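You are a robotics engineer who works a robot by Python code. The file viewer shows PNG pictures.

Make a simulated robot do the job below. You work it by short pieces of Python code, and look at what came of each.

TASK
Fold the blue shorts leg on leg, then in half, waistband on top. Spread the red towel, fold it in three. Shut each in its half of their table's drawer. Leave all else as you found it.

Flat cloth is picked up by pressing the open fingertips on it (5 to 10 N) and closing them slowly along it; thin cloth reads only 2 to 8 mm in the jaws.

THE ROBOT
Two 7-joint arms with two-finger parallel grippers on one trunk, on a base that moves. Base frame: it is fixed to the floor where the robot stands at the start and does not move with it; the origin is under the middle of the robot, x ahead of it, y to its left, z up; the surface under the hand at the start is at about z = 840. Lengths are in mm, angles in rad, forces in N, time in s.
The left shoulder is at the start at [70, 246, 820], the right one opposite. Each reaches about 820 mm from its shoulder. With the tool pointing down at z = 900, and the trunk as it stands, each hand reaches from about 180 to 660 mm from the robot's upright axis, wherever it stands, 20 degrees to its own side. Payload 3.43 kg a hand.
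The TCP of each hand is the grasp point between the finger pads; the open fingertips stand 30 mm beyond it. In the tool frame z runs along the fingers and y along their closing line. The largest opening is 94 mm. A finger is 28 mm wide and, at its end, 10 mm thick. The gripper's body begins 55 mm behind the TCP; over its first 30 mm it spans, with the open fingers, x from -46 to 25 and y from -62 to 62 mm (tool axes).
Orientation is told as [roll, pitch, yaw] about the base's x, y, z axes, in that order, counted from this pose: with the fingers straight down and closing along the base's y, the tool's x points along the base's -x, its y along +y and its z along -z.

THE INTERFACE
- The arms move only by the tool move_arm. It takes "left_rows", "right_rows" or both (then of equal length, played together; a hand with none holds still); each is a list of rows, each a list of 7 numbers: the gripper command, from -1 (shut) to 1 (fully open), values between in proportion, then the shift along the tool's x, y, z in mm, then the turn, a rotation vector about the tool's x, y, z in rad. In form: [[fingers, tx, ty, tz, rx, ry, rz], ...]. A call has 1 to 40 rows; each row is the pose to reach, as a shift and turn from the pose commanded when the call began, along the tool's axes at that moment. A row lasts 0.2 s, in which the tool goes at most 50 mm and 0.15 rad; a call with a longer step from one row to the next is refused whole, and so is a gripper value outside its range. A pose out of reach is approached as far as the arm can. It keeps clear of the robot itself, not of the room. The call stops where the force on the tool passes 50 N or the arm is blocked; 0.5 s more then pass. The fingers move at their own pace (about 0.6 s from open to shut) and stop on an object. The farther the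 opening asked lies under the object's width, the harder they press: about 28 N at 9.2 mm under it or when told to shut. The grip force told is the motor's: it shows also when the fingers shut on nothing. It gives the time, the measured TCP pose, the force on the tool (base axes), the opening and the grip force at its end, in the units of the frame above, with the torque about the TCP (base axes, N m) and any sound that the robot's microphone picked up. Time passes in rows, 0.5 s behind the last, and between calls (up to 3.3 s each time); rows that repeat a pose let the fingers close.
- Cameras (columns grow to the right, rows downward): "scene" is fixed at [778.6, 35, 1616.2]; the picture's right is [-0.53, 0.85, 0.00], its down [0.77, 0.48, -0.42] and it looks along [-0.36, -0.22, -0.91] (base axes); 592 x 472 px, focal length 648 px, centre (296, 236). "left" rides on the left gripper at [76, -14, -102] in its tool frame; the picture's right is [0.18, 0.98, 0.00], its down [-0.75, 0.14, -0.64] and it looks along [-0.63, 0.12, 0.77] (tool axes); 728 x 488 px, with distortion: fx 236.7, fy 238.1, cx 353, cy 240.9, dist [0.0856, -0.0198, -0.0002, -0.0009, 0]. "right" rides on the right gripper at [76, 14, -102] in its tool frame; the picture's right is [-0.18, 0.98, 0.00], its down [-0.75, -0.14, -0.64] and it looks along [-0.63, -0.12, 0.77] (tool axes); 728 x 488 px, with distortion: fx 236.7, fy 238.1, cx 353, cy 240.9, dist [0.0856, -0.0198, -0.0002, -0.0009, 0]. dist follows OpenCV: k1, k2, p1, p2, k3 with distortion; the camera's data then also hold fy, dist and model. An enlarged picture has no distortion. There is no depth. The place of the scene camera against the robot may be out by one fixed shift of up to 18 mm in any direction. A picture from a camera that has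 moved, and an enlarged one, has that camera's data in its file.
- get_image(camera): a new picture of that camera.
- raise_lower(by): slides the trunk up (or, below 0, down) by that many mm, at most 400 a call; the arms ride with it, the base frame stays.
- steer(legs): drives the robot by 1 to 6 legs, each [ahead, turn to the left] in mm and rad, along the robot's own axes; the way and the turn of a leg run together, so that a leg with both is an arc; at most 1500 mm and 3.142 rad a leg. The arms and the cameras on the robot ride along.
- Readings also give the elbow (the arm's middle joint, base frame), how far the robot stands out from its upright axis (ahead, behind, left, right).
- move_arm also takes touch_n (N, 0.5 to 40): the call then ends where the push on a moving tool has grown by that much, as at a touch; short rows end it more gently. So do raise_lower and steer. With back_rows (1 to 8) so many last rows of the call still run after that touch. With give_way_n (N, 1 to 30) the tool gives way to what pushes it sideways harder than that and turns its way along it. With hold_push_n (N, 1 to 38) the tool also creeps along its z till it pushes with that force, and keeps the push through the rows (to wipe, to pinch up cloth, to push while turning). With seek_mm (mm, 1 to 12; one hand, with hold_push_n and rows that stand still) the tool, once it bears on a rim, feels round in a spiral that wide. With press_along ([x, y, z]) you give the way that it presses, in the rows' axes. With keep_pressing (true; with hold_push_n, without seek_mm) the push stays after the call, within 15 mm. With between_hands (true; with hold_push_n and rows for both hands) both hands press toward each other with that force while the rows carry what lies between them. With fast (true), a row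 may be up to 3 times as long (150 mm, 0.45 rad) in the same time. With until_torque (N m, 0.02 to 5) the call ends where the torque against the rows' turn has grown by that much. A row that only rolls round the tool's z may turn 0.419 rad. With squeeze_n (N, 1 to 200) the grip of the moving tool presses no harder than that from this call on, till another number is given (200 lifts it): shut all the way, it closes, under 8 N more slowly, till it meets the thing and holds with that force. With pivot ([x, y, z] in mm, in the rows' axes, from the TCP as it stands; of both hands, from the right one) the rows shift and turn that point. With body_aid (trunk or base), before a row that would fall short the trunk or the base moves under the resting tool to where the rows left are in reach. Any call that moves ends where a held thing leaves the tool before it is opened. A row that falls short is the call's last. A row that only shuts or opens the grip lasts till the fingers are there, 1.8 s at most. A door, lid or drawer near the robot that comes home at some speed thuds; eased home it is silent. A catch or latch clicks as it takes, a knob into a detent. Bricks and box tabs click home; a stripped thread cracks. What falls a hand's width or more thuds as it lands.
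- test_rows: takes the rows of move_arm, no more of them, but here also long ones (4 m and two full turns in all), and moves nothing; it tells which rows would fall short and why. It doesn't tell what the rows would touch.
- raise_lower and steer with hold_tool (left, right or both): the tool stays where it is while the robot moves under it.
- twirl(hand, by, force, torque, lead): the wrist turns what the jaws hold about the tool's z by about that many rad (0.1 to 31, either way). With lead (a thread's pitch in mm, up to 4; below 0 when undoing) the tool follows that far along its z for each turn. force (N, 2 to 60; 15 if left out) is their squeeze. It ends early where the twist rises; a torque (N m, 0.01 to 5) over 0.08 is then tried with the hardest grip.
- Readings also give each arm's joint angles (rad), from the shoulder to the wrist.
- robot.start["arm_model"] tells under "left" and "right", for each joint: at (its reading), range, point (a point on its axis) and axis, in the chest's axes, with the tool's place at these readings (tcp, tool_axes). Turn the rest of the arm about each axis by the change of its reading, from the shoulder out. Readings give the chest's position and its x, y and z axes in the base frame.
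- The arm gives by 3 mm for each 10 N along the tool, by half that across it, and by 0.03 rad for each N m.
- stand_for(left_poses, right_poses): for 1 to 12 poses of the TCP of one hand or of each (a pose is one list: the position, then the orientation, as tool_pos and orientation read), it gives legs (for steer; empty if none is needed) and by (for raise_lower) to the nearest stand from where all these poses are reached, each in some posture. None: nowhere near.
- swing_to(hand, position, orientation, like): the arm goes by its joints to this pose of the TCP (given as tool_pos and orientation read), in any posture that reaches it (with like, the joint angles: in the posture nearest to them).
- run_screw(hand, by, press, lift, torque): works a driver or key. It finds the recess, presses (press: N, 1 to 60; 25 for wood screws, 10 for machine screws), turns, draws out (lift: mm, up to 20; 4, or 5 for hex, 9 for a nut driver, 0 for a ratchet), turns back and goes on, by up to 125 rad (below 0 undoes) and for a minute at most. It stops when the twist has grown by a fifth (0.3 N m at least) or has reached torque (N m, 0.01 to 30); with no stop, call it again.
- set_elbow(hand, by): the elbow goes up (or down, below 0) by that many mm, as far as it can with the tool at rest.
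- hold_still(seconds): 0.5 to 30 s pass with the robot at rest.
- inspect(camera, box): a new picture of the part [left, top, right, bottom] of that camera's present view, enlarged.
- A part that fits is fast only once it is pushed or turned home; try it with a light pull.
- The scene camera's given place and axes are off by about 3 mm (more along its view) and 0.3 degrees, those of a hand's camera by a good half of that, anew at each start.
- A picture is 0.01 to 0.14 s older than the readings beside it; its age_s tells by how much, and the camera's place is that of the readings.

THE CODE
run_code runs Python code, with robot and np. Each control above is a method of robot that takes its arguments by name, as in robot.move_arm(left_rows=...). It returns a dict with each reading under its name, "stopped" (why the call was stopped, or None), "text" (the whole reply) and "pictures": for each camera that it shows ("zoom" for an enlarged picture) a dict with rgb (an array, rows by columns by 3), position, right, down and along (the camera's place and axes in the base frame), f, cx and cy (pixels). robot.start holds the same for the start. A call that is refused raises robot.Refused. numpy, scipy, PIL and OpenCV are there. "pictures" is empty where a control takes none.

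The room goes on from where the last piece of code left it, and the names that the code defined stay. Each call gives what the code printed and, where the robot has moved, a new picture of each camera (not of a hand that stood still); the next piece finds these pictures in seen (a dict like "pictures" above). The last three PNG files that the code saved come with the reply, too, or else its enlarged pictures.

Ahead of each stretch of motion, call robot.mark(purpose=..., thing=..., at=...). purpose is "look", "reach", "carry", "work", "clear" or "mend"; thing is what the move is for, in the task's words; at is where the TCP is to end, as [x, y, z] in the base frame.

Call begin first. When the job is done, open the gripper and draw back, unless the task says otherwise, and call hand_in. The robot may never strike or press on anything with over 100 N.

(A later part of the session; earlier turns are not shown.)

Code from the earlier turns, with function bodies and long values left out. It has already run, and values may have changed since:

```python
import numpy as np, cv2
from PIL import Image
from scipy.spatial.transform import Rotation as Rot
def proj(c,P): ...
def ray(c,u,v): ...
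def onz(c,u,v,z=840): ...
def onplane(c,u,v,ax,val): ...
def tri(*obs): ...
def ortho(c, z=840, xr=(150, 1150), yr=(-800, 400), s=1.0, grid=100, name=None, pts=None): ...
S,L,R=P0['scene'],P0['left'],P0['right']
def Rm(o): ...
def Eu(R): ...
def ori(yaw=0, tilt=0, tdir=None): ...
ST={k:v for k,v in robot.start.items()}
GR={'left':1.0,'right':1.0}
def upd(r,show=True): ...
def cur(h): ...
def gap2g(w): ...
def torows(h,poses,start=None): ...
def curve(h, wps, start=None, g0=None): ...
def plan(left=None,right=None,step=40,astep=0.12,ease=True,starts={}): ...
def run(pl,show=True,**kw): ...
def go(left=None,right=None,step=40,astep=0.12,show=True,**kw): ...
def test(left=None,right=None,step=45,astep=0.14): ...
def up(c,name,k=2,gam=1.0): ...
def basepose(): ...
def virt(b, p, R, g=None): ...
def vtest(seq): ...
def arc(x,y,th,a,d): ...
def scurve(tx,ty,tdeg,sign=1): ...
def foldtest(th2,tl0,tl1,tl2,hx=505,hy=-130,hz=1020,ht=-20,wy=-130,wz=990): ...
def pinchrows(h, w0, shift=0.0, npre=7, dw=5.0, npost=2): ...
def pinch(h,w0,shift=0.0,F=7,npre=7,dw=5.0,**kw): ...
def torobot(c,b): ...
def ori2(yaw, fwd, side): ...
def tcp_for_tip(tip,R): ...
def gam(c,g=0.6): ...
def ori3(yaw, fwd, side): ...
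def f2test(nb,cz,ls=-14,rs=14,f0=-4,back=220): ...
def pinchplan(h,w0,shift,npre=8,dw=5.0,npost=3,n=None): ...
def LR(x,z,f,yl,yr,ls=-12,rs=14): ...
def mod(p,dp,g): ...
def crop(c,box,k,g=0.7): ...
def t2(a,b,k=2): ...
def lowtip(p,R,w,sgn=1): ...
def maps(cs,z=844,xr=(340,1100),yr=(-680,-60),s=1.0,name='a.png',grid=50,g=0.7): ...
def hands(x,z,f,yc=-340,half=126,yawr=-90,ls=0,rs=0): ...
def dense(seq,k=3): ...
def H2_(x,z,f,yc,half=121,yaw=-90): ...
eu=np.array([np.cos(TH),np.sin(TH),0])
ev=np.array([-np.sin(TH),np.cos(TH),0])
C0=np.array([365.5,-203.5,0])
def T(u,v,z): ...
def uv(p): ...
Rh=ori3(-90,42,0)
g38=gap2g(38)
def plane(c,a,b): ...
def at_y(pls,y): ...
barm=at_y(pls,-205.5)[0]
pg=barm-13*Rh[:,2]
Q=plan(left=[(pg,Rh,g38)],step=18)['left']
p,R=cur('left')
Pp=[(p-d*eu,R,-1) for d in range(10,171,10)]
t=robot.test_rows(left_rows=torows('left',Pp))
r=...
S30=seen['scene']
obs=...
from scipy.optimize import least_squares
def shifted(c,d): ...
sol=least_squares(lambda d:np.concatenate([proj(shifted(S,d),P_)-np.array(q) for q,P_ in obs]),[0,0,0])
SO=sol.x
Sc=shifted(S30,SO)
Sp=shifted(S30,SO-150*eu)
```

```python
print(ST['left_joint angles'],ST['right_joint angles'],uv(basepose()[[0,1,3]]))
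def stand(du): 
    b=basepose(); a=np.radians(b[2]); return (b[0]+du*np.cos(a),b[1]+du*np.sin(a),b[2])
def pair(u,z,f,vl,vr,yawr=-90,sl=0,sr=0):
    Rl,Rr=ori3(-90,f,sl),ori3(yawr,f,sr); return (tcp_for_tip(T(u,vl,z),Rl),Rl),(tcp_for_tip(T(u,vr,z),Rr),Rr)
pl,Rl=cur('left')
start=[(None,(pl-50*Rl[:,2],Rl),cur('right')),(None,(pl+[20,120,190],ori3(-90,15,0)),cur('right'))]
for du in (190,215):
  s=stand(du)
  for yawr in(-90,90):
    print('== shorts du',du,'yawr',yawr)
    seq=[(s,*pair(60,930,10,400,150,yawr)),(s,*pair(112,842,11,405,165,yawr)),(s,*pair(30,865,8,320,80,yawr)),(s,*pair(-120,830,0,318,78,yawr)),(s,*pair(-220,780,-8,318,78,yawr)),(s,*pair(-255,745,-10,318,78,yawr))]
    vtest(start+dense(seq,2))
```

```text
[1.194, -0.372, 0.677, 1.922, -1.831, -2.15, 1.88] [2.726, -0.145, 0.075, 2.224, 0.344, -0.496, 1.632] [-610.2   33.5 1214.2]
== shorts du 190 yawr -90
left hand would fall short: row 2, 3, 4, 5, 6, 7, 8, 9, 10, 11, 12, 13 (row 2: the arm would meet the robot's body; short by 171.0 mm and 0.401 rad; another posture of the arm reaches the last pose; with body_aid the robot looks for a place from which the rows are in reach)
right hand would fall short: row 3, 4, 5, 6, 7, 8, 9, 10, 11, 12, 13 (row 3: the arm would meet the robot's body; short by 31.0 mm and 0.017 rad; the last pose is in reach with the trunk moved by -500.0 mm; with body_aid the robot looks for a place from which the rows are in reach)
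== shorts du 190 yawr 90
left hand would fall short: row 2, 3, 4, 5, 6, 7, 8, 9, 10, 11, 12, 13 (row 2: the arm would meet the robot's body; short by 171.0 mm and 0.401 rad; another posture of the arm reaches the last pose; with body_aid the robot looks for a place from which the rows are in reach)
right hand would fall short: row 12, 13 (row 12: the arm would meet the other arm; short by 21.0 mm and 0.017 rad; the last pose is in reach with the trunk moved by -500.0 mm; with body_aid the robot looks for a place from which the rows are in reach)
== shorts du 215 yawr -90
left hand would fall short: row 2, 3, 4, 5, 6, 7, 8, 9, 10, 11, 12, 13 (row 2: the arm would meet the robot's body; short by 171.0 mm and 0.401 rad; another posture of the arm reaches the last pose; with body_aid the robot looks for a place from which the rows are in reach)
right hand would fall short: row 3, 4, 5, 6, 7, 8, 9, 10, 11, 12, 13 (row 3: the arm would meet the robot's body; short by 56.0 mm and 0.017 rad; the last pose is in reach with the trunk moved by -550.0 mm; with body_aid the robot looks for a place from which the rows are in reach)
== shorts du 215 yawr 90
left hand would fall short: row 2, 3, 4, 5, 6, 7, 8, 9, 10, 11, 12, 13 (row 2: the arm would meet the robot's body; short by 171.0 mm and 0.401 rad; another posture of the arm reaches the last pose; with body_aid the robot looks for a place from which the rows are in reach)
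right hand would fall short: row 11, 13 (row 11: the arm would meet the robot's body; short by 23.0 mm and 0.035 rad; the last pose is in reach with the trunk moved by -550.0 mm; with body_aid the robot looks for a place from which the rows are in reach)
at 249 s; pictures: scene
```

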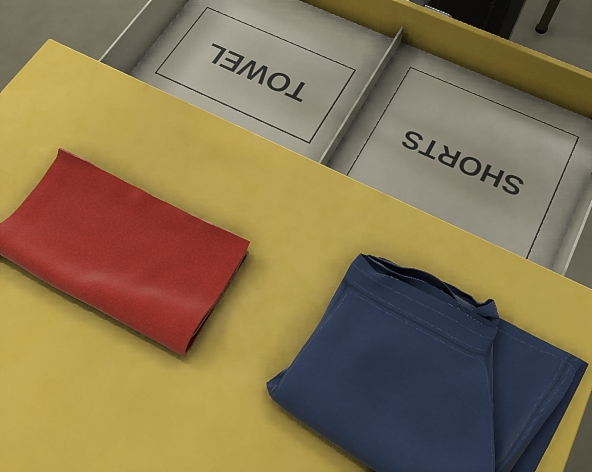

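```python
pr,Rr=cur('right')
start=[(None,(pl-42*Rl[:,2],Rl),(pr,ori3(-60,4,0))),(None,(T(-410,20,880),ori3(-90,40,0)),(pr+[0,10,0],ori3(-10,4,0))),(None,(T(-300,150,940),ori3(-90,30,0)),(pr+[0,60,0],ori3(40,4,0))),(None,(T(-150,380,960),ori3(-90,12,0)),(T(-150,100,970),ori3(90,10,0)))]
for du in (170,190,210):
    s=stand(du); print('== shorts du',du)
    seq=[(s,*pair(60,930,10,400,150,90)),(s,*pair(112,842,11,405,165,90)),(s,*pair(30,865,8,320,80,90)),(s,*pair(-120,830,0,318,78,90)),(s,*pair(-220,780,-8,318,78,90)),(s,*pair(-255,745,-10,318,78,90))]
    vtest(start+dense(seq,2))
start2=start[:3]+[(None,(T(-150,0,960),ori3(-90,12,0)),(T(-150,-270,970),ori3(90,10,0)))]
for du in (170,190,210):
    s=stand(du); print('== towel du',du)
    seq=[(s,*pair(120,930,10,-30,-270,90)),(s,*pair(180,842,9,-30,-270,90)),(s,*pair(50,865,8,-70,-310,90)),(s,*pair(-120,820,0,-70,-310,90)),(s,*pair(-190,775,0,-70,-310,90)),(s,*pair(-225,745,5,-70,-310,90))]
    vtest(start2+dense(seq,2))
```

```text
== shorts du 170
left hand would fall short: row 2, 3, 4, 5, 6, 7, 8, 9, 10, 11, 12, 13, 14, 15 (row 2: the arm would meet the robot's body; short by 27.0 mm and 0.0 rad; another posture of the arm reaches the last pose; with body_aid the robot looks for a place from which the rows are in reach)
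== shorts du 190
left hand would fall short: row 2, 3, 4, 5, 6, 7, 8, 9, 10, 11, 12, 13, 14, 15 (row 2: the arm would meet the robot's body; short by 27.0 mm and 0.0 rad; another posture of the arm reaches the last pose; with body_aid the robot looks for a place from which the rows are in reach)
right hand would fall short: row 15 (row 15: the arm would meet the other arm; short by 5.0 mm and 0.0 rad; the last pose is in reach with the trunk moved by -500.0 mm; with body_aid the robot looks for a place from which the rows are in reach)
== shorts du 210
left hand would fall short: row 2, 3, 4, 5, 6, 7, 8, 9, 10, 11, 12, 13, 14, 15 (row 2: the arm would meet the robot's body; short by 27.0 mm and 0.0 rad; another posture of the arm reaches the last pose; with body_aid the robot looks for a place from which the rows are in reach)
right hand would fall short: row 15 (row 15: the arm would meet the robot's body; short by 23.0 mm and 0.017 rad; the last pose is in reach with the trunk moved by -550.0 mm; with body_aid the robot looks for a place from which the rows are in reach)
== towel du 170
left hand would fall short: row 2, 3, 4, 5, 6, 7, 8, 9, 10, 11, 12, 13, 14 (row 2: the arm would meet the robot's body; short by 27.0 mm and 0.0 rad; another posture of the arm reaches the last pose; with body_aid the robot looks for a place from which the rows are in reach)
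== towel du 190
left hand would fall short: row 2, 3, 4, 5, 6, 7, 8, 9, 10, 11, 12, 13, 14 (row 2: the arm would meet the robot's body; short by 27.0 mm and 0.0 rad; another posture of the arm reaches the last pose; with body_aid the robot looks for a place from which the rows are in reach)
== towel du 210
left hand would fall short: row 2, 3, 4, 5, 6, 7, 8, 9, 10, 11, 12, 13, 14 (row 2: the arm would meet the robot's body; short by 27.0 mm and 0.0 rad; another posture of the arm reaches the last pose; with body_aid the robot looks for a place from which the rows are in reach)
at 249 s; pictures: scene
```

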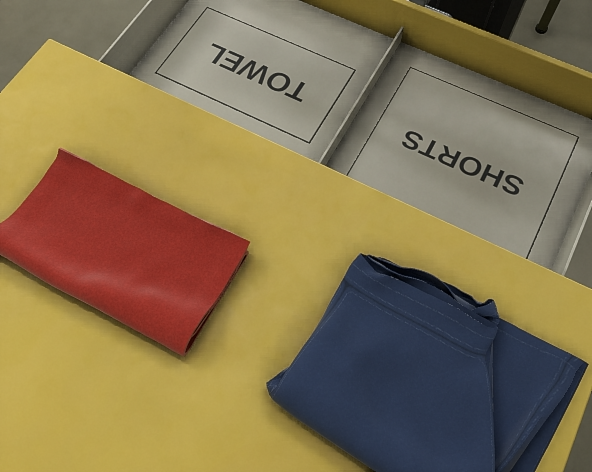

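```python
cs={c:robot.get_image(camera=c)['pictures'][c] for c in ['scene','left','right']}
up(cs['scene'],'s.png',2,0.8); up(cs['left'],'l.png',1.3,0.8); up(cs['right'],'r.png',1.3,0.8)
```

```text
at 249 s; pictures: s.png, l.png, r.png
```

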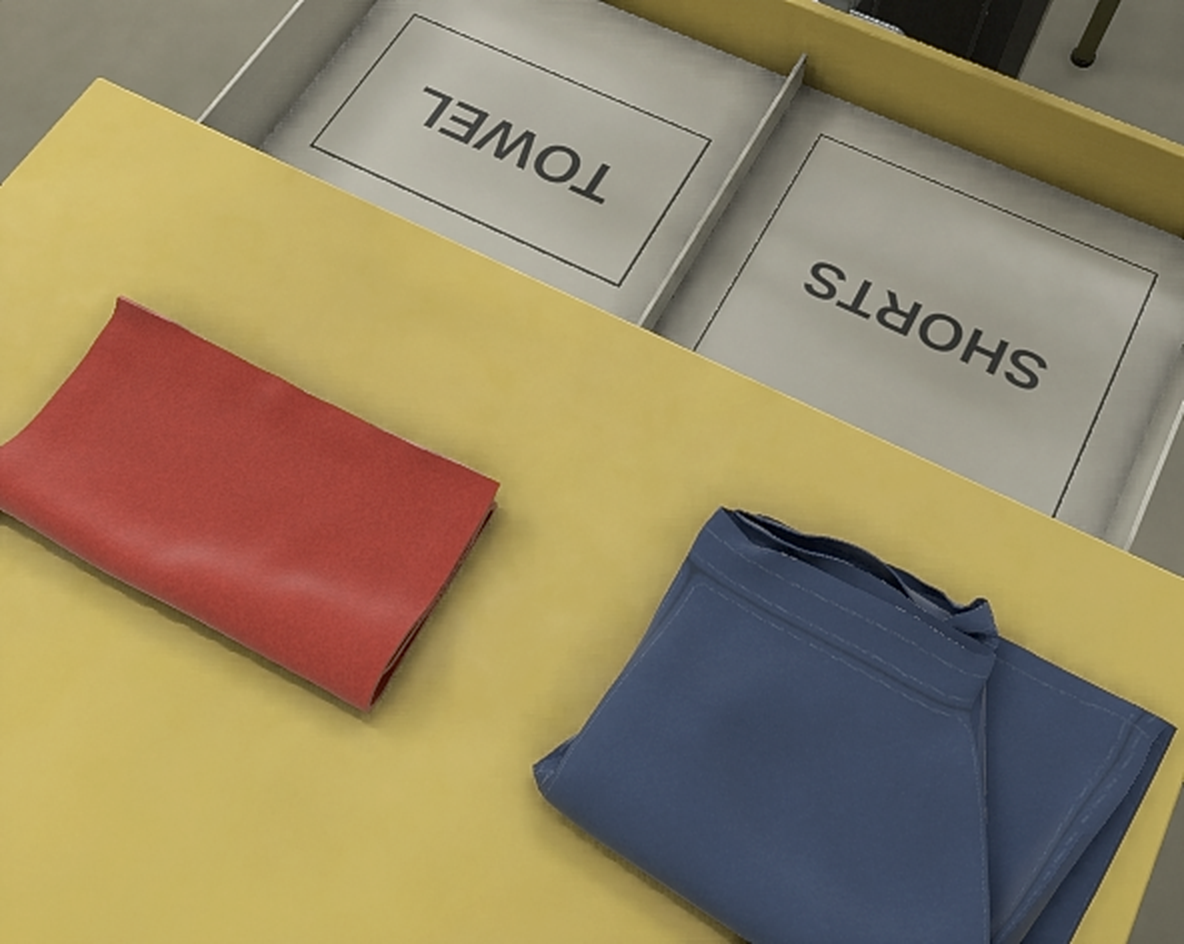

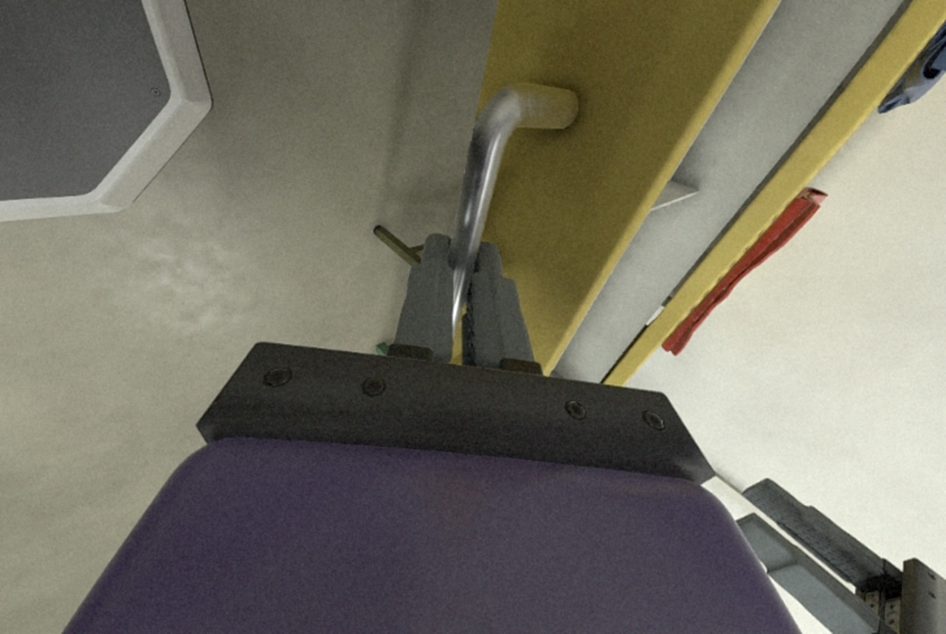

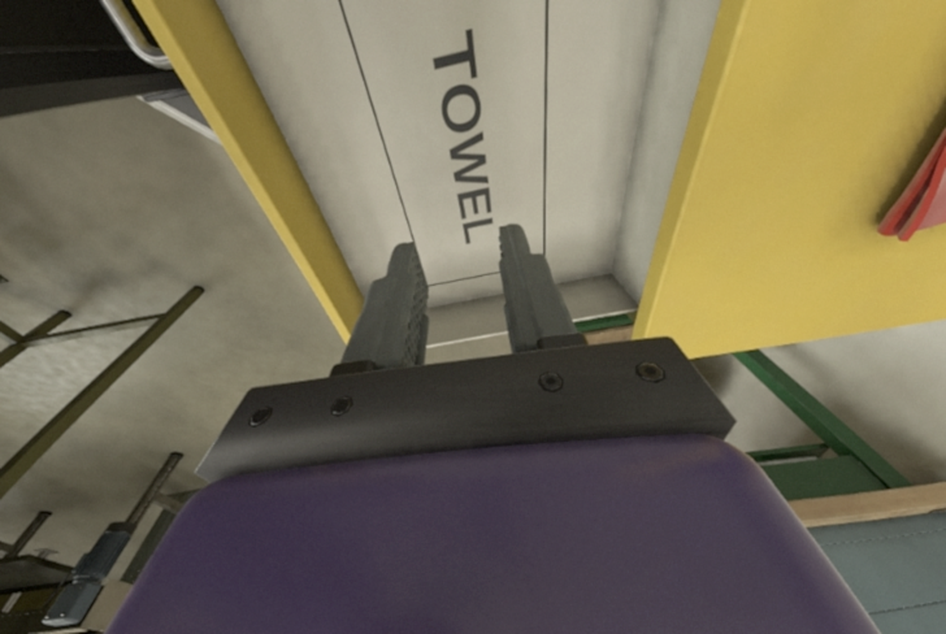

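```python
pl_,Rl_=cur('left'); print(uv(pl_))
p1=pl_-42*Rl_[:,2]; print(uv(p1))
for name,way in {
 'A':[(p1,Rl_,-0.2),(T(-440,100,830),ori3(-90,30,0),0),(T(-400,230,900),ori3(-90,15,0),0.2),(T(-200,330,930),ori3(-90,11,0),0.2)],
 'B':[(p1,Rl_,-0.2),(T(-425,30,850),ori3(-90,25,0),0),(T(-350,130,900),ori3(-90,15,0),0.2),(T(-200,330,930),ori3(-90,11,0),0.2)],
 'C':[(p1,Rl_,-0.2),(T(-415,10,850),ori3(-90,35,0),0),(T(-330,60,880),ori3(-90,25,0),0.2),(T(-200,330,930),ori3(-90,11,0),0.2)],
 }.items():
    print(name); test(left=way,step=30,astep=0.08)
```

```text
[-4.129e+02  4.000e-01  7.778e+02]
[-4.412e+02  3.000e-01  8.088e+02]
A
19 rows: left hand would fall short: row 7, 8, 9, 10, 11, 12, 13, 14, 15, 16, 17, 18, 19 (row 7: the arm would meet the robot's body; short by 30.0 mm and 0.052 rad; another posture of the arm reaches the last pose; with body_aid the robot looks for a place from which the rows are in reach)
B
20 rows: left hand would fall short: row 5, 6, 7, 8, 9, 10, 11, 12, 13, 14, 15, 16, 17, 18, 19, 20 (row 5: the arm would meet the robot's body; short by 10.0 mm and 0.052 rad; another posture of the arm reaches the last pose; with body_aid the robot looks for a place from which the rows are in reach)
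C
18 rows: left hand would fall short: row 4, 5, 6, 7, 8, 9, 10, 11, 12, 13, 14, 15, 16, 17, 18 (row 4: the arm would meet the robot's body; short by 10.0 mm and 0.017 rad; another posture of the arm reaches the last pose; with body_aid the robot looks for a place from which the rows are in reach)
at 249 s; pictures: scene
```

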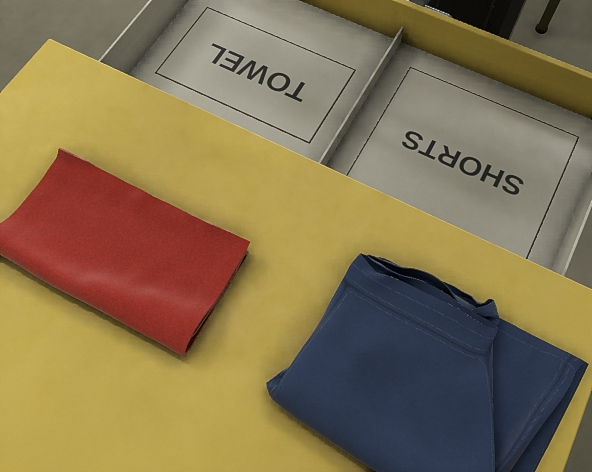

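```python
AM=robot.start['arm_model']
def fk(h,q):
    m=AM[h]; R=np.eye(3); t=np.zeros(3); pts=[]
    for i in range(7):
        p=np.array(m['point'][i]); a=np.array(m['axis'][i]); a=a/np.linalg.norm(a)
        pts.append(R@p+t)
        Ri=Rot.from_rotvec(a*(q[i]-m['at'][i])).as_matrix()
        t=R@(p-Ri@p)+t; R=R@Ri
    return R@np.array(m['tcp'])+t, R@np.array(m['tool_axes']).T, np.array(pts)
p,R,pts=fk('left',ST['left_joint angles']); print(p.round(0)); print(pts.round(0))
p1=pl_-30*Rl_[:,2]; print(uv(p1))
for name,way in {
 'low-left':[(p1,Rl_,-0.2),(T(-440,100,805),ori3(-90,40,0),0),(T(-425,250,805),ori3(-90,25,0),0),(T(-415,320,850),ori3(-90,11,0),0.2),(T(-350,350,900),ori3(-90,11,0),0.2),(T(-200,380,930),ori3(-90,11,0),0.2)],
 'upright':[(p1,Rl_,-0.2),(T(-425,0,815),ori3(-90,20,0),0),(T(-415,0,818),ori3(-90,0,0),0),(T(-400,40,860),ori3(-90,-10,0),0),(T(-330,130,900),ori3(-90,0,0),0.2),(T(-200,330,930),ori3(-90,11,0),0.2)],
 'side-lean':[(p1,Rl_,-0.2),(T(-425,0,818),ori3(-90,30,-25),0),(T(-410,20,850),ori3(-90,10,-40),0),(T(-330,130,900),ori3(-90,0,-20),0.2),(T(-200,330,930),ori3(-90,11,0),0.2)],
 }.items():
    print(name); test(left=way,step=30,astep=0.08)
```

```text
[ 197.  -34. -436.]
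[[  70.  177.    0.]
 [  70.  246.    0.]
 [ 145.  215.  -30.]
 [ 306.  124. -118.]
 [ 243.   62. -186.]
 [  69.  -34. -296.]
 [ 106.  -34. -337.]]
[-4.331e+02  3.000e-01  7.999e+02]
low-left
22 rows: left hand would fall short: row 9, 10, 11, 12, 13, 14, 15, 16, 17, 18, 19, 20, 21, 22 (row 9: joint 4 at its end (1 is at the shoulder); short by 7.0 mm and 0.017 rad; another posture of the arm reaches the last pose; with body_aid the robot looks for a place from which the rows are in reach)
upright
26 rows: left hand would fall short: row 8, 9, 10, 11, 12, 13, 14, 15, 16, 17, 18, 19, 20, 21, 22, 23, 24, 25, 26 (row 8: the arm would meet the robot's body; short by 3.0 mm and 0.087 rad; another posture of the arm reaches the last pose; with body_aid the robot looks for a place from which the rows are in reach)
side-lean
27 rows: every row is in reach
at 249 s; pictures: scene
```

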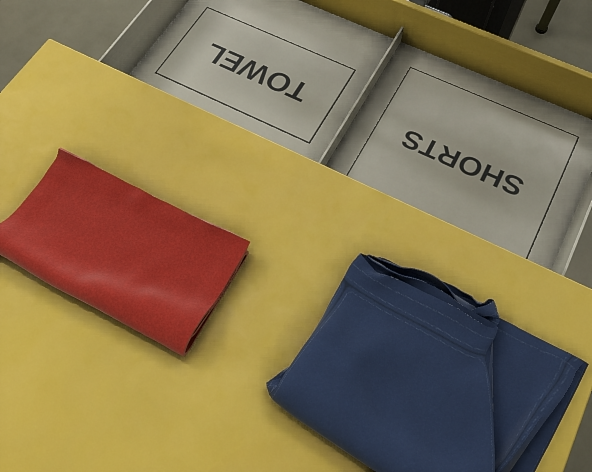

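```python
def PP(u,v,z,yaw,f,s=0): 
    R=ori3(yaw,f,s); return (tcp_for_tip(T(u,v,z),R),R)
def vt(du,pr): return virt(stand(du),*pr)[:2]
DU=170
Lw=[(p1,Rl_,-0.2),(T(-425,0,818),ori3(-90,30,-25),-0.1),(T(-405,25,855),ori3(-90,10,-38),0),(T(-310,170,905),ori3(-90,3,-18),0.2),(*vt(DU,PP(105,398,895,-90,11)),0.25)]
pr_,Rr_=cur('right')
Rw=[(pr_,ori3(-80,4,0),-0.2),(pr_+[5,0,-3],ori3(-50,4,0),-0.1),(pr_+[20,10,-10],ori3(-10,4,0),0),(T(-130,-70,965),ori3(45,7,0),0.2),(*vt(DU,PP(105,180,895,90,11)),0.25)]
def G(x): return (*x,0)
L2=[G(vt(DU,PP(*a))) for a in [(105,398,845,-90,11),(105,398,870,-90,11),(-50,311,840,-90,5),(-240,311,750,-90,-3),(-272,311,735,-90,-5),(-272,311,860,-90,0),(-50,150,900,-90,5),(180,-35,890,-90,8),(180,-35,845,-90,8),(-30,-76,840,-90,5),(-238,-76,735,-90,0),(-238,-76,880,-90,0)]]
R2=[G(vt(DU,PP(*a))) for a in [(105,180,845,90,11),(105,180,870,90,11),(-50,93,840,90,5),(-240,93,750,90,-3),(-272,93,735,90,-5),(-272,93,860,90,0),(-50,-70,900,90,5),(180,-265,890,90,8),(180,-265,845,90,8),(-30,-306,840,90,5),(-238,-306,735,90,0),(-238,-306,880,90,0)]]
test(left=Lw,right=Rw)
r=test(left=Lw+L2[:6],right=Rw+R2[:6])
r=test(left=Lw+L2,right=Rw+R2)
z=robot.inspect(camera='scene',box=[330,220,592,430])['pictures']['zoom']; up(z,'z.png',1.5,0.6)
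```

```text
26 rows: left hand would fall short: row 15, 16, 17 (row 15: joint 4 at its end (1 is at the shoulder); short by 29.0 mm and 0.052 rad; another posture of the arm reaches the last pose; with body_aid the robot looks for a place from which the rows are in reach)
40 rows: left hand would fall short: row 14, 15, 16, 38, 39, 40 (row 14: joint 4 at its end (1 is at the shoulder); short by 10.0 mm and 0.017 rad; no clear posture reaches the last pose from here; it does with the base -100.0 mm ahead and 0.0 to the left and the trunk moved by -300.0; it does with the tool turned by [-0.035, 0.524, 0.0] rad about the base axes; with body_aid the robot looks for a place from which the rows are in reach)
right hand would fall short: row 39, 40 (row 39: the arm would meet the robot's body; short by 39.0 mm and 0.017 rad; the last pose is in reach with the trunk moved by -400.0 mm; with body_aid the robot looks for a place from which the rows are in reach)
40 rows: left hand would fall short: row 9, 10, 23, 24, 25, 26, 27 (row 9: joint 4 at its end (1 is at the shoulder); short by 39.0 mm and 0.07 rad; another posture of the arm reaches the last pose; with body_aid the robot looks for a place from which the rows are in reach)
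right hand would fall short: row 24, 39, 40 (row 24: the arm would meet the robot's body; short by 74.0 mm and 0.087 rad; no clear posture reaches the last pose from here; it does with the base -100.0 mm ahead and 0.0 to the left; it does with the tool turned by [-0.035, 0.524, 0.0] rad about the base axes; with body_aid the robot looks for a place from which the rows are in reach)
at 249 s; pictures: scene, z.png
```

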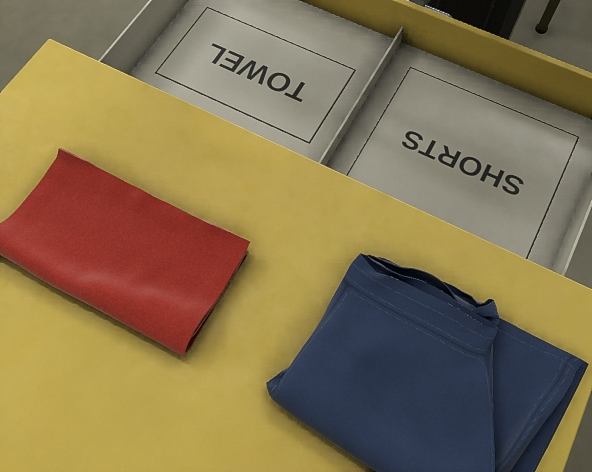

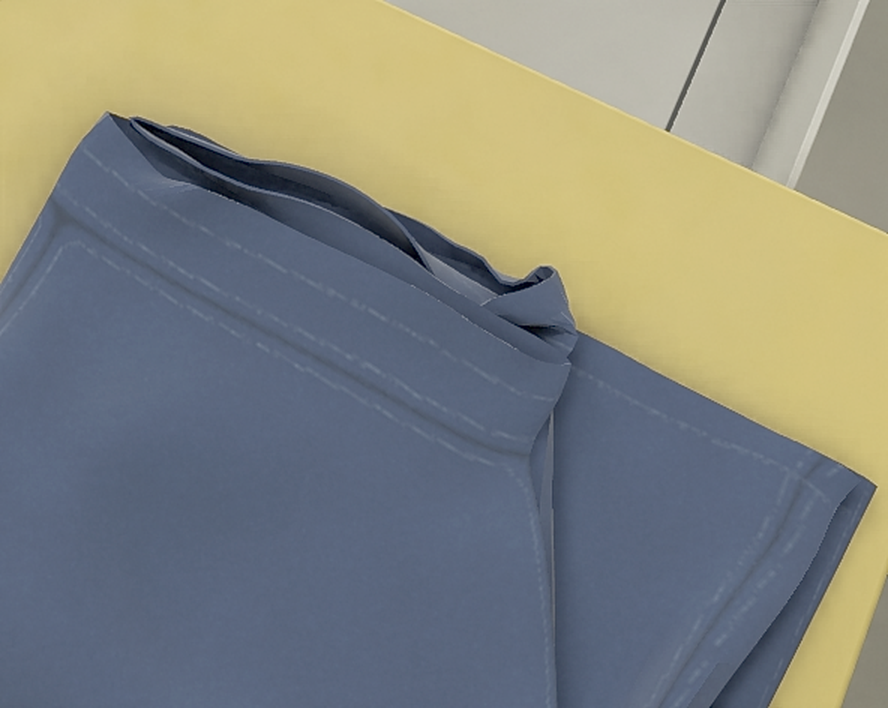

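```python
def build(DU):
    Lw=[(p1,Rl_,-0.2),(T(-425,0,818),ori3(-90,30,-25),-0.1),(T(-402,20,853),ori3(-90,8,-36),0),(T(-270,140,895),ori3(-90,0,-15),0.2),(*vt(DU,PP(105,398,895,-90,11)),0.25)]
    Rw=[(pr_,ori3(-80,4,0),-0.2),(pr_+[5,0,-3],ori3(-50,4,0),-0.1),(pr_+[20,0,-10],ori3(-10,4,0),0),(T(-130,-100,965),ori3(45,7,0),0.2),(*vt(DU,PP(105,180,895,90,11)),0.25)]
    S=[(105,0,845,11),(105,0,870,11),(-50,-87,840,5),(-240,-87,750,-3),(-272,-87,735,-6),(-265,-87,785,-12),(-170,-87,850,-8)]
    Tw=[(180,0,890,8),(180,0,845,8),(-30,-41,840,5),(-238,-41,735,-2),(-232,-41,785,-8),(-170,-41,860,-8)]
    L2=[G(vt(DU,PP(u,398+dv,z,-90,f))) for u,dv,z,f in S]+[G(vt(DU,PP(u,-35+dv,z,-90,f))) for u,dv,z,f in Tw]
    R2=[G(vt(DU,PP(u,180+dv,z,90,f))) for u,dv,z,f in S]+[G(vt(DU,PP(u,-265+dv,z,90,f))) for u,dv,z,f in Tw]
    return Lw,Rw,L2,R2
for DU in (170,150):
    Lw,Rw,L2,R2=build(DU); print('DU',DU)
    test(left=Lw,right=Rw)
    test(left=Lw+L2[:7],right=Rw+R2[:7])
    test(left=Lw+L2,right=Rw+R2)
```

```text
DU 170
26 rows: every row is in reach
40 rows: every row is in reach
40 rows: left hand would fall short: row 27, 28, 29, 30, 31, 32, 33, 34, 35, 36, 37, 38, 39, 40 (row 27: the arm would meet the robot's body; short by 44.0 mm and 0.017 rad; another posture of the arm reaches the last pose; with body_aid the robot looks for a place from which the rows are in reach)
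DU 150
26 rows: every row is in reach
40 rows: every row is in reach
40 rows: left hand would fall short: row 27, 28, 29, 30, 31, 32, 33, 34, 35, 36, 37, 38, 39, 40 (row 27: the arm would meet the robot's body; short by 41.0 mm and 0.017 rad; another posture of the arm reaches the last pose; with body_aid the robot looks for a place from which the rows are in reach)
at 249 s; pictures: scene
```

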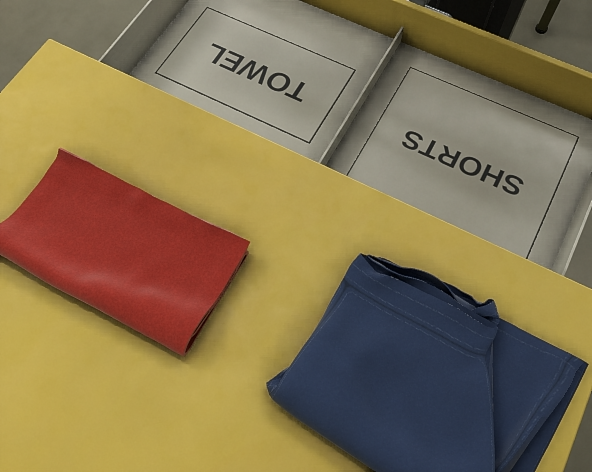

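```python
def build2(DU,yr,sl=0):
    Lw=[(p1,Rl_,-0.2),(T(-425,0,818),ori3(-90,30,-25),-0.1),(T(-402,15,853),ori3(-90,8,-36),0),(T(-250,20,895),ori3(-90,0,-20),0.2),(*vt(DU,PP(175,-35,900,-90,8,sl)),0.25)]
    if yr==90: Rw=[(pr_,ori3(-80,4,0),-0.2),(pr_+[5,-20,-3],ori3(-50,4,0),-0.1),(pr_+[20,-50,-10],ori3(-10,4,0),0),(T(-100,-250,965),ori3(45,7,0),0.2),(*vt(DU,PP(175,-265,900,90,8)),0.25)]
    else: Rw=[(pr_,Rr_,-0.2),(pr_+[5,-20,-3],Rr_,-0.1),(pr_+[20,-50,-10],Rr_,0),(T(-100,-250,965),ori3(yr,7,0),0.2),(*vt(DU,PP(175,-265,900,yr,8)),0.25)]
    Tw=[(180,0,845,8),(180,0,870,8),(-30,-41,840,5),(-238,-41,735,-2),(-232,-41,785,-8),(-170,-41,860,-8)]
    S=[(105,0,890,11),(105,0,845,11),(-50,-87,840,5),(-240,-87,750,-3),(-272,-87,735,-6),(-265,-87,785,-12),(-170,-87,850,-8)]
    L2=[G(vt(DU,PP(u,-35+dv,z,-90,f,sl))) for u,dv,z,f in Tw]+[G(vt(DU,PP(u,398+dv,z,-90,f))) for u,dv,z,f in S]
    R2=[G(vt(DU,PP(u,-265+dv,z,yr,f))) for u,dv,z,f in Tw]+[G(vt(DU,PP(u,180+dv,z,yr,f))) for u,dv,z,f in S]
    return Lw,Rw,L2,R2
for DU,yr in ((170,90),(200,90)):
    Lw,Rw,L2,R2=build2(DU,yr); print('DU',DU,yr)
    test(left=Lw,right=Rw)
    test(left=Lw+L2[:6],right=Rw+R2[:6])
    test(left=Lw+L2,right=Rw+R2)
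```

```text
DU 170 90
24 rows: left hand would fall short: row 19, 20, 21, 22, 23, 24 (row 19: the arm would meet the robot's body; short by 17.0 mm and 0.035 rad; another posture of the arm reaches the last pose; with body_aid the robot looks for a place from which the rows are in reach)
40 rows: left hand would fall short: row 19, 20, 21, 22, 23, 24, 25, 26, 27, 28, 29, 30, 31, 32, 33, 34, 35, 36, 37, 38, 39, 40 (row 19: the arm would meet the robot's body; short by 19.0 mm and 0.017 rad; another posture of the arm reaches the last pose; with body_aid the robot looks for a place from which the rows are in reach)
40 rows: every row is in reach
DU 200 90
24 rows: left hand would fall short: row 19, 20, 21, 22, 23, 24 (row 19: the arm would meet the robot's body; short by 12.0 mm and 0.017 rad; another posture of the arm reaches the last pose; with body_aid the robot looks for a place from which the rows are in reach)
40 rows: every row is in reach
40 rows: left hand would fall short: row 38, 39, 40 (row 38: joint 4 at its end (1 is at the shoulder); short by 15.0 mm and 0.052 rad; the last pose is in reach with the trunk moved by -300.0 mm; with body_aid the robot looks for a place from which the rows are in reach)
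at 249 s; pictures: scene
```

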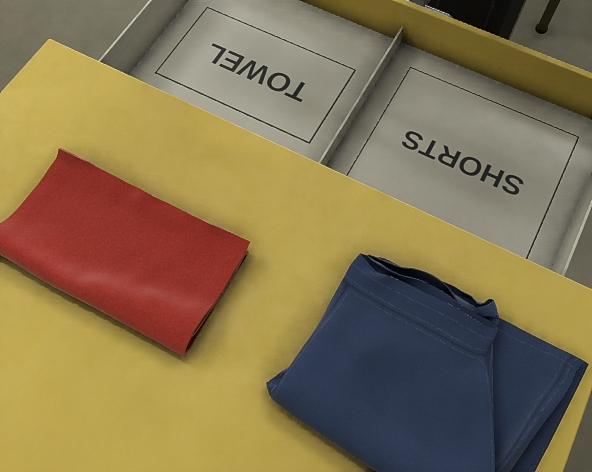

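```python
from scipy.optimize import least_squares
def tochest(p,R,b=None):
    b=basepose() if b is None else b; Rz=Rot.from_euler('z',-b[2],degrees=True).as_matrix()
    return Rz@(np.array(p)-[b[0],b[1],b[3]]),Rz@R
def err(h,q,p,R):
    a,Ra,_=fk(h,q); return np.r_[(a-p)/200,Rot.from_matrix(Ra@R.T).as_rotvec()]
def ikn(h,q0,p,R):
    rg=np.array(AM[h]['range']); q0=np.clip(q0,rg[:,0]+1e-4,rg[:,1]-1e-4)
    s=least_squares(lambda q:np.r_[err(h,q,p,R),0.01*(q-q0)],q0,bounds=(rg[:,0],rg[:,1])); return s.x,np.abs(err(h,s.x,p,R)).max()
def null(h,q,p,R,sg,n=60,st=0.1):
    out=[]; prev=None; rg=np.array(AM[h]['range'])
    for i in range(n):
        J=np.array([(err(h,q+1e-5*e,p,R)-err(h,q,p,R))/1e-5 for e in np.eye(7)]).T
        v=np.linalg.svd(J)[2][-1]
        if prev is None: v=v*sg*np.sign(v[2])
        elif v@prev<0: v=-v
        prev=v; qn=q+st*v
        if (qn<rg[:,0]).any() or (qn>rg[:,1]).any(): break
        q,e=ikn(h,qn,p,R); out.append((q,fk(h,q)[2][3]))
    return out
Lw,Rw,L2,R2=build2(170,90)
P=plan(left=Lw[:4],step=20,astep=0.05)['left']; q=np.array(ST['left_joint angles'])
for i,(p,R,g) in enumerate(P):
    q,e=ikn('left',q,*tochest(p,R))
    if i%4==0: print(uv(p),q.round(2),round(e,3),fk('left',q)[2][3].round(0))
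for sg in(1,-1):
    print(sg)
    for qq,el in null('left',q,*tochest(p,R),sg)[::4]: print(qq.round(2),el.round(0))
```

```text
[-4.207e+02  4.000e-01  7.836e+02] [ 1.19 -0.38  0.68  1.94 -1.79 -2.19  1.91] 0.0 [ 304.  121. -118.]
[-4.322e+02  3.000e-01  8.051e+02] [ 1.26 -0.33  0.71  2.09 -1.92 -2.11  1.9 ] 0.0 [ 318.  133. -102.]
[-4.286e+02  1.000e-01  8.117e+02] [ 1.37 -0.26  0.69  2.2  -2.21 -1.85  1.82] 0.0 [335. 154. -77.]
[-4.237e+02  3.000e-01  8.207e+02] [ 1.49 -0.19  0.65  2.29 -2.48 -1.57  1.79] 0.0 [348. 174. -45.]
[-415.6    7.   835.9] [ 1.63 -0.06  0.64  2.37 -2.69 -1.23  1.76] 0.0 [359. 211.  -6.]
[-401.2   15.2  853.7] [ 1.69  0.18  0.65  2.4  -2.86 -0.86  1.6 ] 0.0 [359. 281.  11.]
[-335.7   19.4  876.2] [ 2.04  0.05  0.65  2.3  -2.61 -0.42  1.48] 0.0 [339. 243. 110.]
[-259.5   20.   893. ] [ 2.28 -0.18  0.53  2.08 -2.58  0.07  1.43] 0.0 [301. 180. 163.]
1
[ 2.29 -0.2   0.51  2.05 -2.66  0.12  1.5 ] [299. 175. 165.]
-1
[ 2.3  -0.22  0.5   2.05 -2.51  0.13  1.36] [296. 170. 167.]
[ 2.33 -0.27  0.48  2.05 -2.23  0.18  1.09] [288. 156. 170.]
[ 2.38 -0.37  0.45  2.05 -1.96  0.28  0.84] [273. 130. 174.]
at 249 s; pictures: none, as the robot has not moved
```

```python
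def simq(h,way,q=None,k=4):
    P=plan(**{h:way},step=20,astep=0.05)[h]; q=np.array(ST[h+'_joint angles']) if q is None else q
    for i,(p,R,g) in enumerate(P):
        q,e=ikn(h,q,*tochest(p,R))
        if i%k==0 or i==len(P)-1: print(uv(p),q.round(2),round(e,3),fk(h,q)[2][3].round(0))
    return q
def build3(DU):
    Lw=[(p1,Rl_,-0.2),(T(-425,0,818),ori3(-90,30,-22),-0.1),(T(-400,5,850),ori3(-90,6,-24),0),(T(-320,0,885),ori3(-90,0,0),0.2),(*vt(DU,PP(175,-35,900,-90,8)),0.25)]
    Rw=[(pr_,ori3(-80,4,0),-0.2),(pr_+[5,-20,-3],ori3(-50,4,0),-0.1),(pr_+[20,-50,-10],ori3(-10,4,0),0),(T(-100,-250,965),ori3(45,7,0),0.2),(*vt(DU,PP(175,-265,900,90,8)),0.25)]
    return Lw,Rw
DU=170
Lw,Rw=build3(DU); _,_,L2,R2=build2(DU,90)
q=simq('left',Lw)
test(left=Lw,right=Rw,step=35,astep=0.1)
test(left=Lw+L2[:6],right=Rw+R2[:6])
test(left=Lw+L2,right=Rw+R2)
```

```text
[-4.209e+02  4.000e-01  7.837e+02] [ 1.19 -0.38  0.68  1.94 -1.79 -2.19  1.92] 0.0 [ 304.  120. -118.]
[-4.319e+02  3.000e-01  8.058e+02] [ 1.27 -0.33  0.72  2.09 -1.93 -2.1   1.89] 0.0 [ 319.  135. -101.]
[-4.276e+02  1.000e-01  8.135e+02] [ 1.38 -0.24  0.7   2.21 -2.21 -1.82  1.79] 0.0 [337. 158. -74.]
[-4.212e+02  8.000e-01  8.245e+02] [ 1.51 -0.15  0.71  2.3  -2.39 -1.5   1.69] 0.0 [352. 185. -39.]
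[-409.7    4.3  840.2] [ 1.65 -0.01  0.76  2.34 -2.41 -1.13  1.53] 0.0 [360. 223.   1.]
[-391.8    4.5  856.1] [ 1.82 -0.    0.8   2.31 -2.2  -0.82  1.32] 0.0 [355. 224.  52.]
[-359.     2.5  871.8] [ 2.   -0.11  0.84  2.19 -1.63 -0.71  0.91] 0.0 [338. 194. 100.]
[-302.5   -1.4  889.5] [ 1.98 -0.07  0.9   1.99 -1.18 -0.93  0.53] 0.0 [341. 204.  97.]
[-224.5   -9.5  902.5] [ 1.94 -0.02  0.91  1.79 -1.08 -1.02  0.32] 0.0 [346. 218.  86.]
[-146.2  -18.5  912.7] [ 1.86 -0.02  0.94  1.52 -0.99 -1.13  0.12] 0.0 [352. 216.  65.]
[-67.8 -27.6 921.9] [ 1.74 -0.09  0.98  1.15 -0.9  -1.25 -0.08] 0.0 [355. 195.  33.]
[ 8.000e-01 -3.550e+01  9.297e+02] [ 1.58 -0.26  1.04  0.63 -0.83 -1.4  -0.32] 0.0 [343. 147. -12.]
35 rows: every row is in reach
40 rows: every row is in reach
40 rows: every row is in reach
at 249 s; pictures: scene
```

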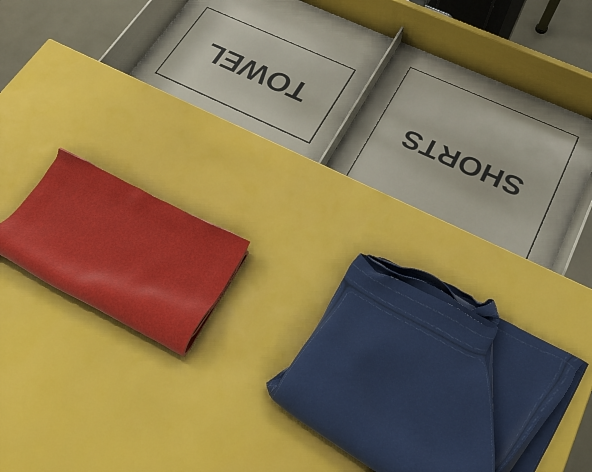

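```python
DU=180
Lw,Rw=build3(DU); _,_,L2,R2=build2(DU,90)
Lw=[(Lw[0][0],Lw[0][1],-0.2),(Lw[1][0],Lw[1][1],-0.2),(T(-402,5,852),Lw[2][1],-0.2),(Lw[3][0],Lw[3][1],0),Lw[4]]
r1=test(left=Lw+L2,right=Rw+R2)
GR['left']=-0.2
P=plan(Lw,Rw,step=38,astep=0.125)
def fingerpts(p,R,w):
    return np.array([p+R@np.array([x,s*(w/2+t),z]) for x in(-14,0,14) for s in(-1,1) for t in(0,10) for z in(30,15,0)])
for p,R,g in P['left'][:16]:
    f=np.array([uv(a) for a in fingerpts(p,R,(g+1)*47)])
    dp=np.hypot(np.maximum(0,np.maximum(-361-f[:,0],f[:,0]+345)),np.maximum(0,f[:,2]-814)).min()
    db=(np.hypot(f[:,0]+404.5,f[:,2]-767.7)-6).min()
    print(uv(p),round(dp,1),round(db,1))
print(len(P['left']))
```

```text
40 rows: left hand would fall short: row 39 (row 39: joint 4 at its end (1 is at the shoulder); short by 22.0 mm and 0.017 rad; another posture of the arm reaches the last pose; with body_aid the robot looks for a place from which the rows are in reach)
[-4.237e+02  4.000e-01  7.861e+02] 21.1 11.3
[-4.331e+02  3.000e-01  8.003e+02] 30.6 16.4
[-4.324e+02  3.000e-01  8.045e+02] 29.5 16.8
[-4.307e+02  2.000e-01  8.083e+02] 27.6 16.7
[-4.283e+02  1.000e-01  8.123e+02] 25.3 16.6
[-425.5    0.   817. ] 22.9 17.3
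[-4.231e+02  3.000e-01  8.218e+02] 21.5 20.1
[-420.2    1.3  827.3] 20.0 24.0
[-416.6    2.7  833.6] 17.9 28.7
[-412.2    4.   840.1] 15.3 34.1
[-407.1    4.9  846.6] 13.1 39.8
[-401.4    5.   852.5] 12.0 45.5
[-396.     4.6  856.7] 12.8 49.0
[-389.     4.2  860.8] 16.3 52.8
[-380.6    3.7  864.8] 19.6 56.8
[-370.6    3.1  868.8] 23.7 61.5
29
at 249 s; pictures: scene
```

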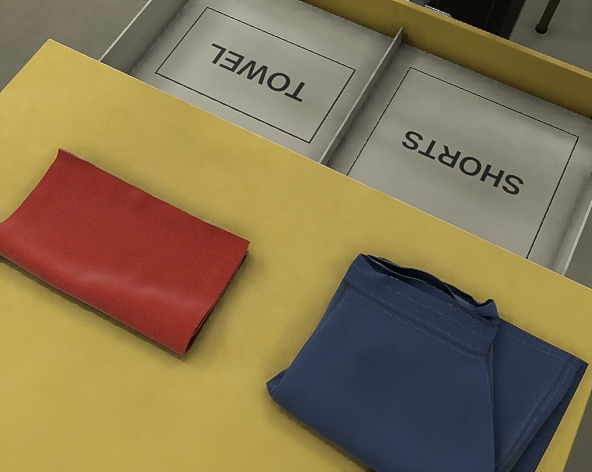

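```python
DU=175
Lw[4]=(*vt(DU,PP(165,-35,905,-90,8)),0.2); Rw[4]=(*vt(DU,PP(165,-265,905,90,8)),0.2)
P=plan(Lw,Rw,step=38,astep=0.125)
P={h:[(*cur(h),-0.2)]*2+P[h] for h in P}
rr=robot.test_rows(**{h+'_rows':torows(h,P[h]) for h in P}); print(rr['text'])
if 'every row' in rr['text']:
    robot.mark(purpose='clear',thing='drawer handle',at=[float(x) for x in Lw[4][0]])
    r=run(P)
    print(ST['left_joint angles'],ST['right_joint angles'])
```

```text
every row is in reach
t=257.3 stopped=None
 left: p=[353.3, -239.7, 933.2] o=[0.133, 0.0, -1.513] F=[-0.1, -1.2, -1.1] gap=56.2 gf=0.0 elb=[92.0, -28.0, 1229.0]
 right: p=[367.4, -469.4, 934.7] o=[-0.136, 0.0, 1.628] F=[-2.5, 0.3, -1.4] gap=56.4 gf=0.0 elb=[83.0, -575.0, 1310.0]
 base=[-244.1, -202.8, 0.065] chest=[-244.4, -205.1, 1214.2]
 left joints allow a turn about the tool's z of: [2.793, -2.967] | right joints allow a turn about the tool's z of: [4.887, -2.269] | stops so far: 1
[1.689, -0.236, 0.913, 0.792, -0.719, -1.311, -0.291] [2.063, 0.565, 0.483, 1.435, -0.745, -0.934, -0.864]
at 257 s; pictures: scene, right, left
```

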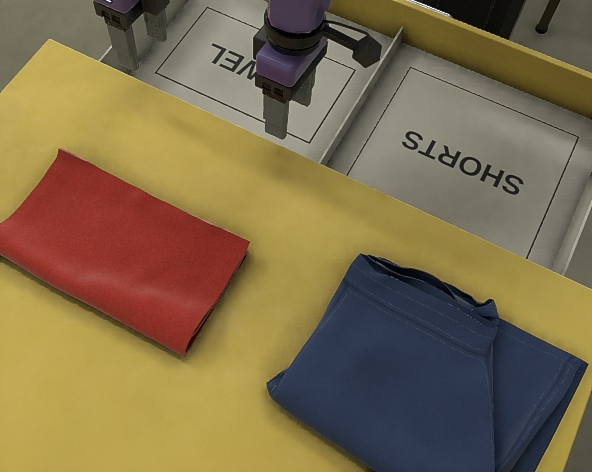

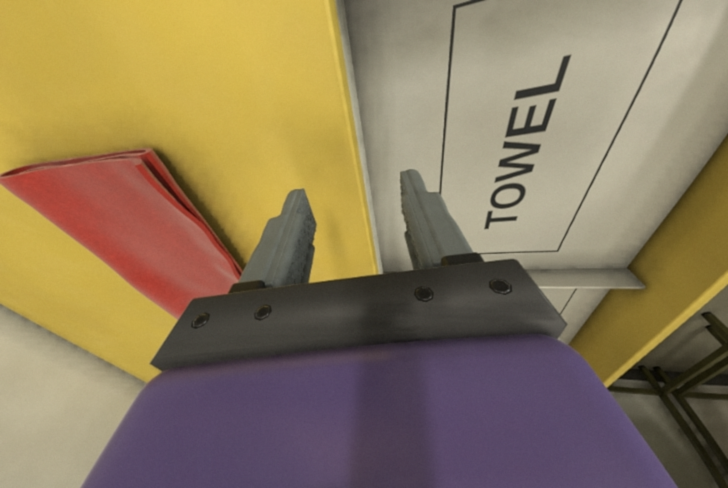

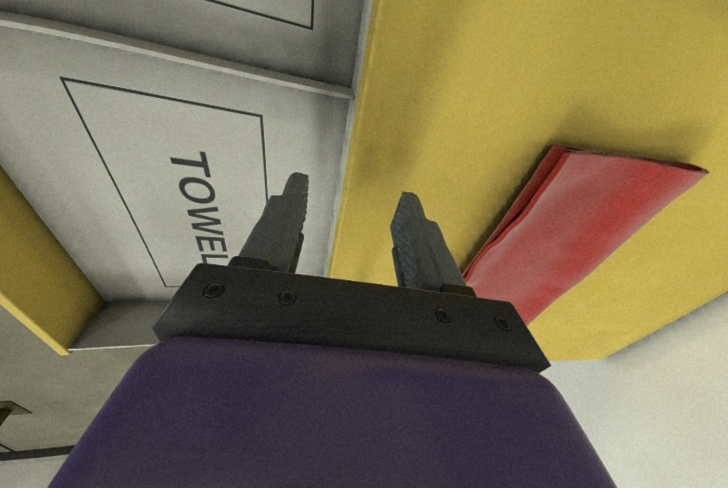

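```python
cL,cR,cS=seen['left'],seen['right'],shifted(seen['scene'],SO)
zl=robot.inspect(camera='left',box=[450,110,720,310])['pictures']['zoom']
zr=robot.inspect(camera='right',box=[0,110,270,310])['pictures']['zoom']
up(zl,'zl.png',1.5,0.7); up(zr,'zr.png',1.5,0.7)
def omap(c,z,ur,vr,s=2,g=0.7,grid=50):
    U=np.arange(ur[1],ur[0],-1/s); V=np.arange(vr[1],vr[0],-1/s)
    UU,VV=np.meshgrid(U,V,indexing='ij'); Pw=C0+UU[...,None]*eu+VV[...,None]*ev+np.array([0,0,z])
    d=Pw-np.array(c['position']); x=d@np.array(c['right']); y=d@np.array(c['down']); zz=d@np.array(c['along'])
    x=x/zz; y=y/zz
    if c.get('dist') is not None:
        k1,k2,p1_,p2_,k3=c['dist']; r2=x*x+y*y; f=1+k1*r2+k2*r2*r2+k3*r2**3
        bad=(r2>3.6)|(zz<=0)
        x,y=x*f+2*p1_*x*y+p2_*(r2+2*x*x),y*f+p1_*(r2+2*y*y)+2*p2_*x*y
        x[bad]=-99
    px=(c['f']*x+c['cx']).astype(np.float32); py=(c.get('fy',c['f'])*y+c['cy']).astype(np.float32)
    im=cv2.remap((255*(c['rgb']/255.)**g).astype(np.uint8),px,py,cv2.INTER_CUBIC)
    for u in range(int(np.ceil(ur[0]/grid))*grid,int(ur[1])+1,grid):
        r_=int((ur[1]-u)*s); cv2.line(im,(0,r_),(im.shape[1],r_),(0,255,255),1); cv2.putText(im,str(u),(2,r_-2),0,0.4,(0,255,255),1)
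    for v in range(int(np.ceil(vr[0]/grid))*grid,int(vr[1])+1,grid):
        c_=int((vr[1]-v)*s); cv2.line(im,(c_,0),(c_,im.shape[0]),(0,255,255),1); cv2.putText(im,str(v),(c_+2,12),0,0.4,(0,255,255),1)
    return im
import cv2
Image.fromarray(np.hstack([omap(c,845,(-60,360),(-350,50),s=1.3) for c in (cS,cL,cR)])).save('m.png')
for px in [(372,3),(352,100),(338,200)]: print('L backwall',uv(onz(cL,px,805)) if True else '')
```

```text
Traceback (most recent call last):
  File "code115", line 25, in <module>
    for px in [(372,3),(352,100),(338,200)]: print('L backwall',uv(onz(cL,px,805)) if True else '')
                                                                   ~~~^^^^^^^^^^^
  File "code2", line 25, in onz
    d=ray(c,u,v); t=(z-c['position'][2])/d[2]; return c['position']+t*d
  File "code2", line 16, in ray
    x=(u-c['cx'])/c['f']; y=(v-c['cy'])/c.get('fy',c['f'])
       ~^~~~~~~~
TypeError: unsupported operand type(s) for -: 'tuple' and 'float'
at 257 s; pictures: zl.png, zr.png, m.png
```

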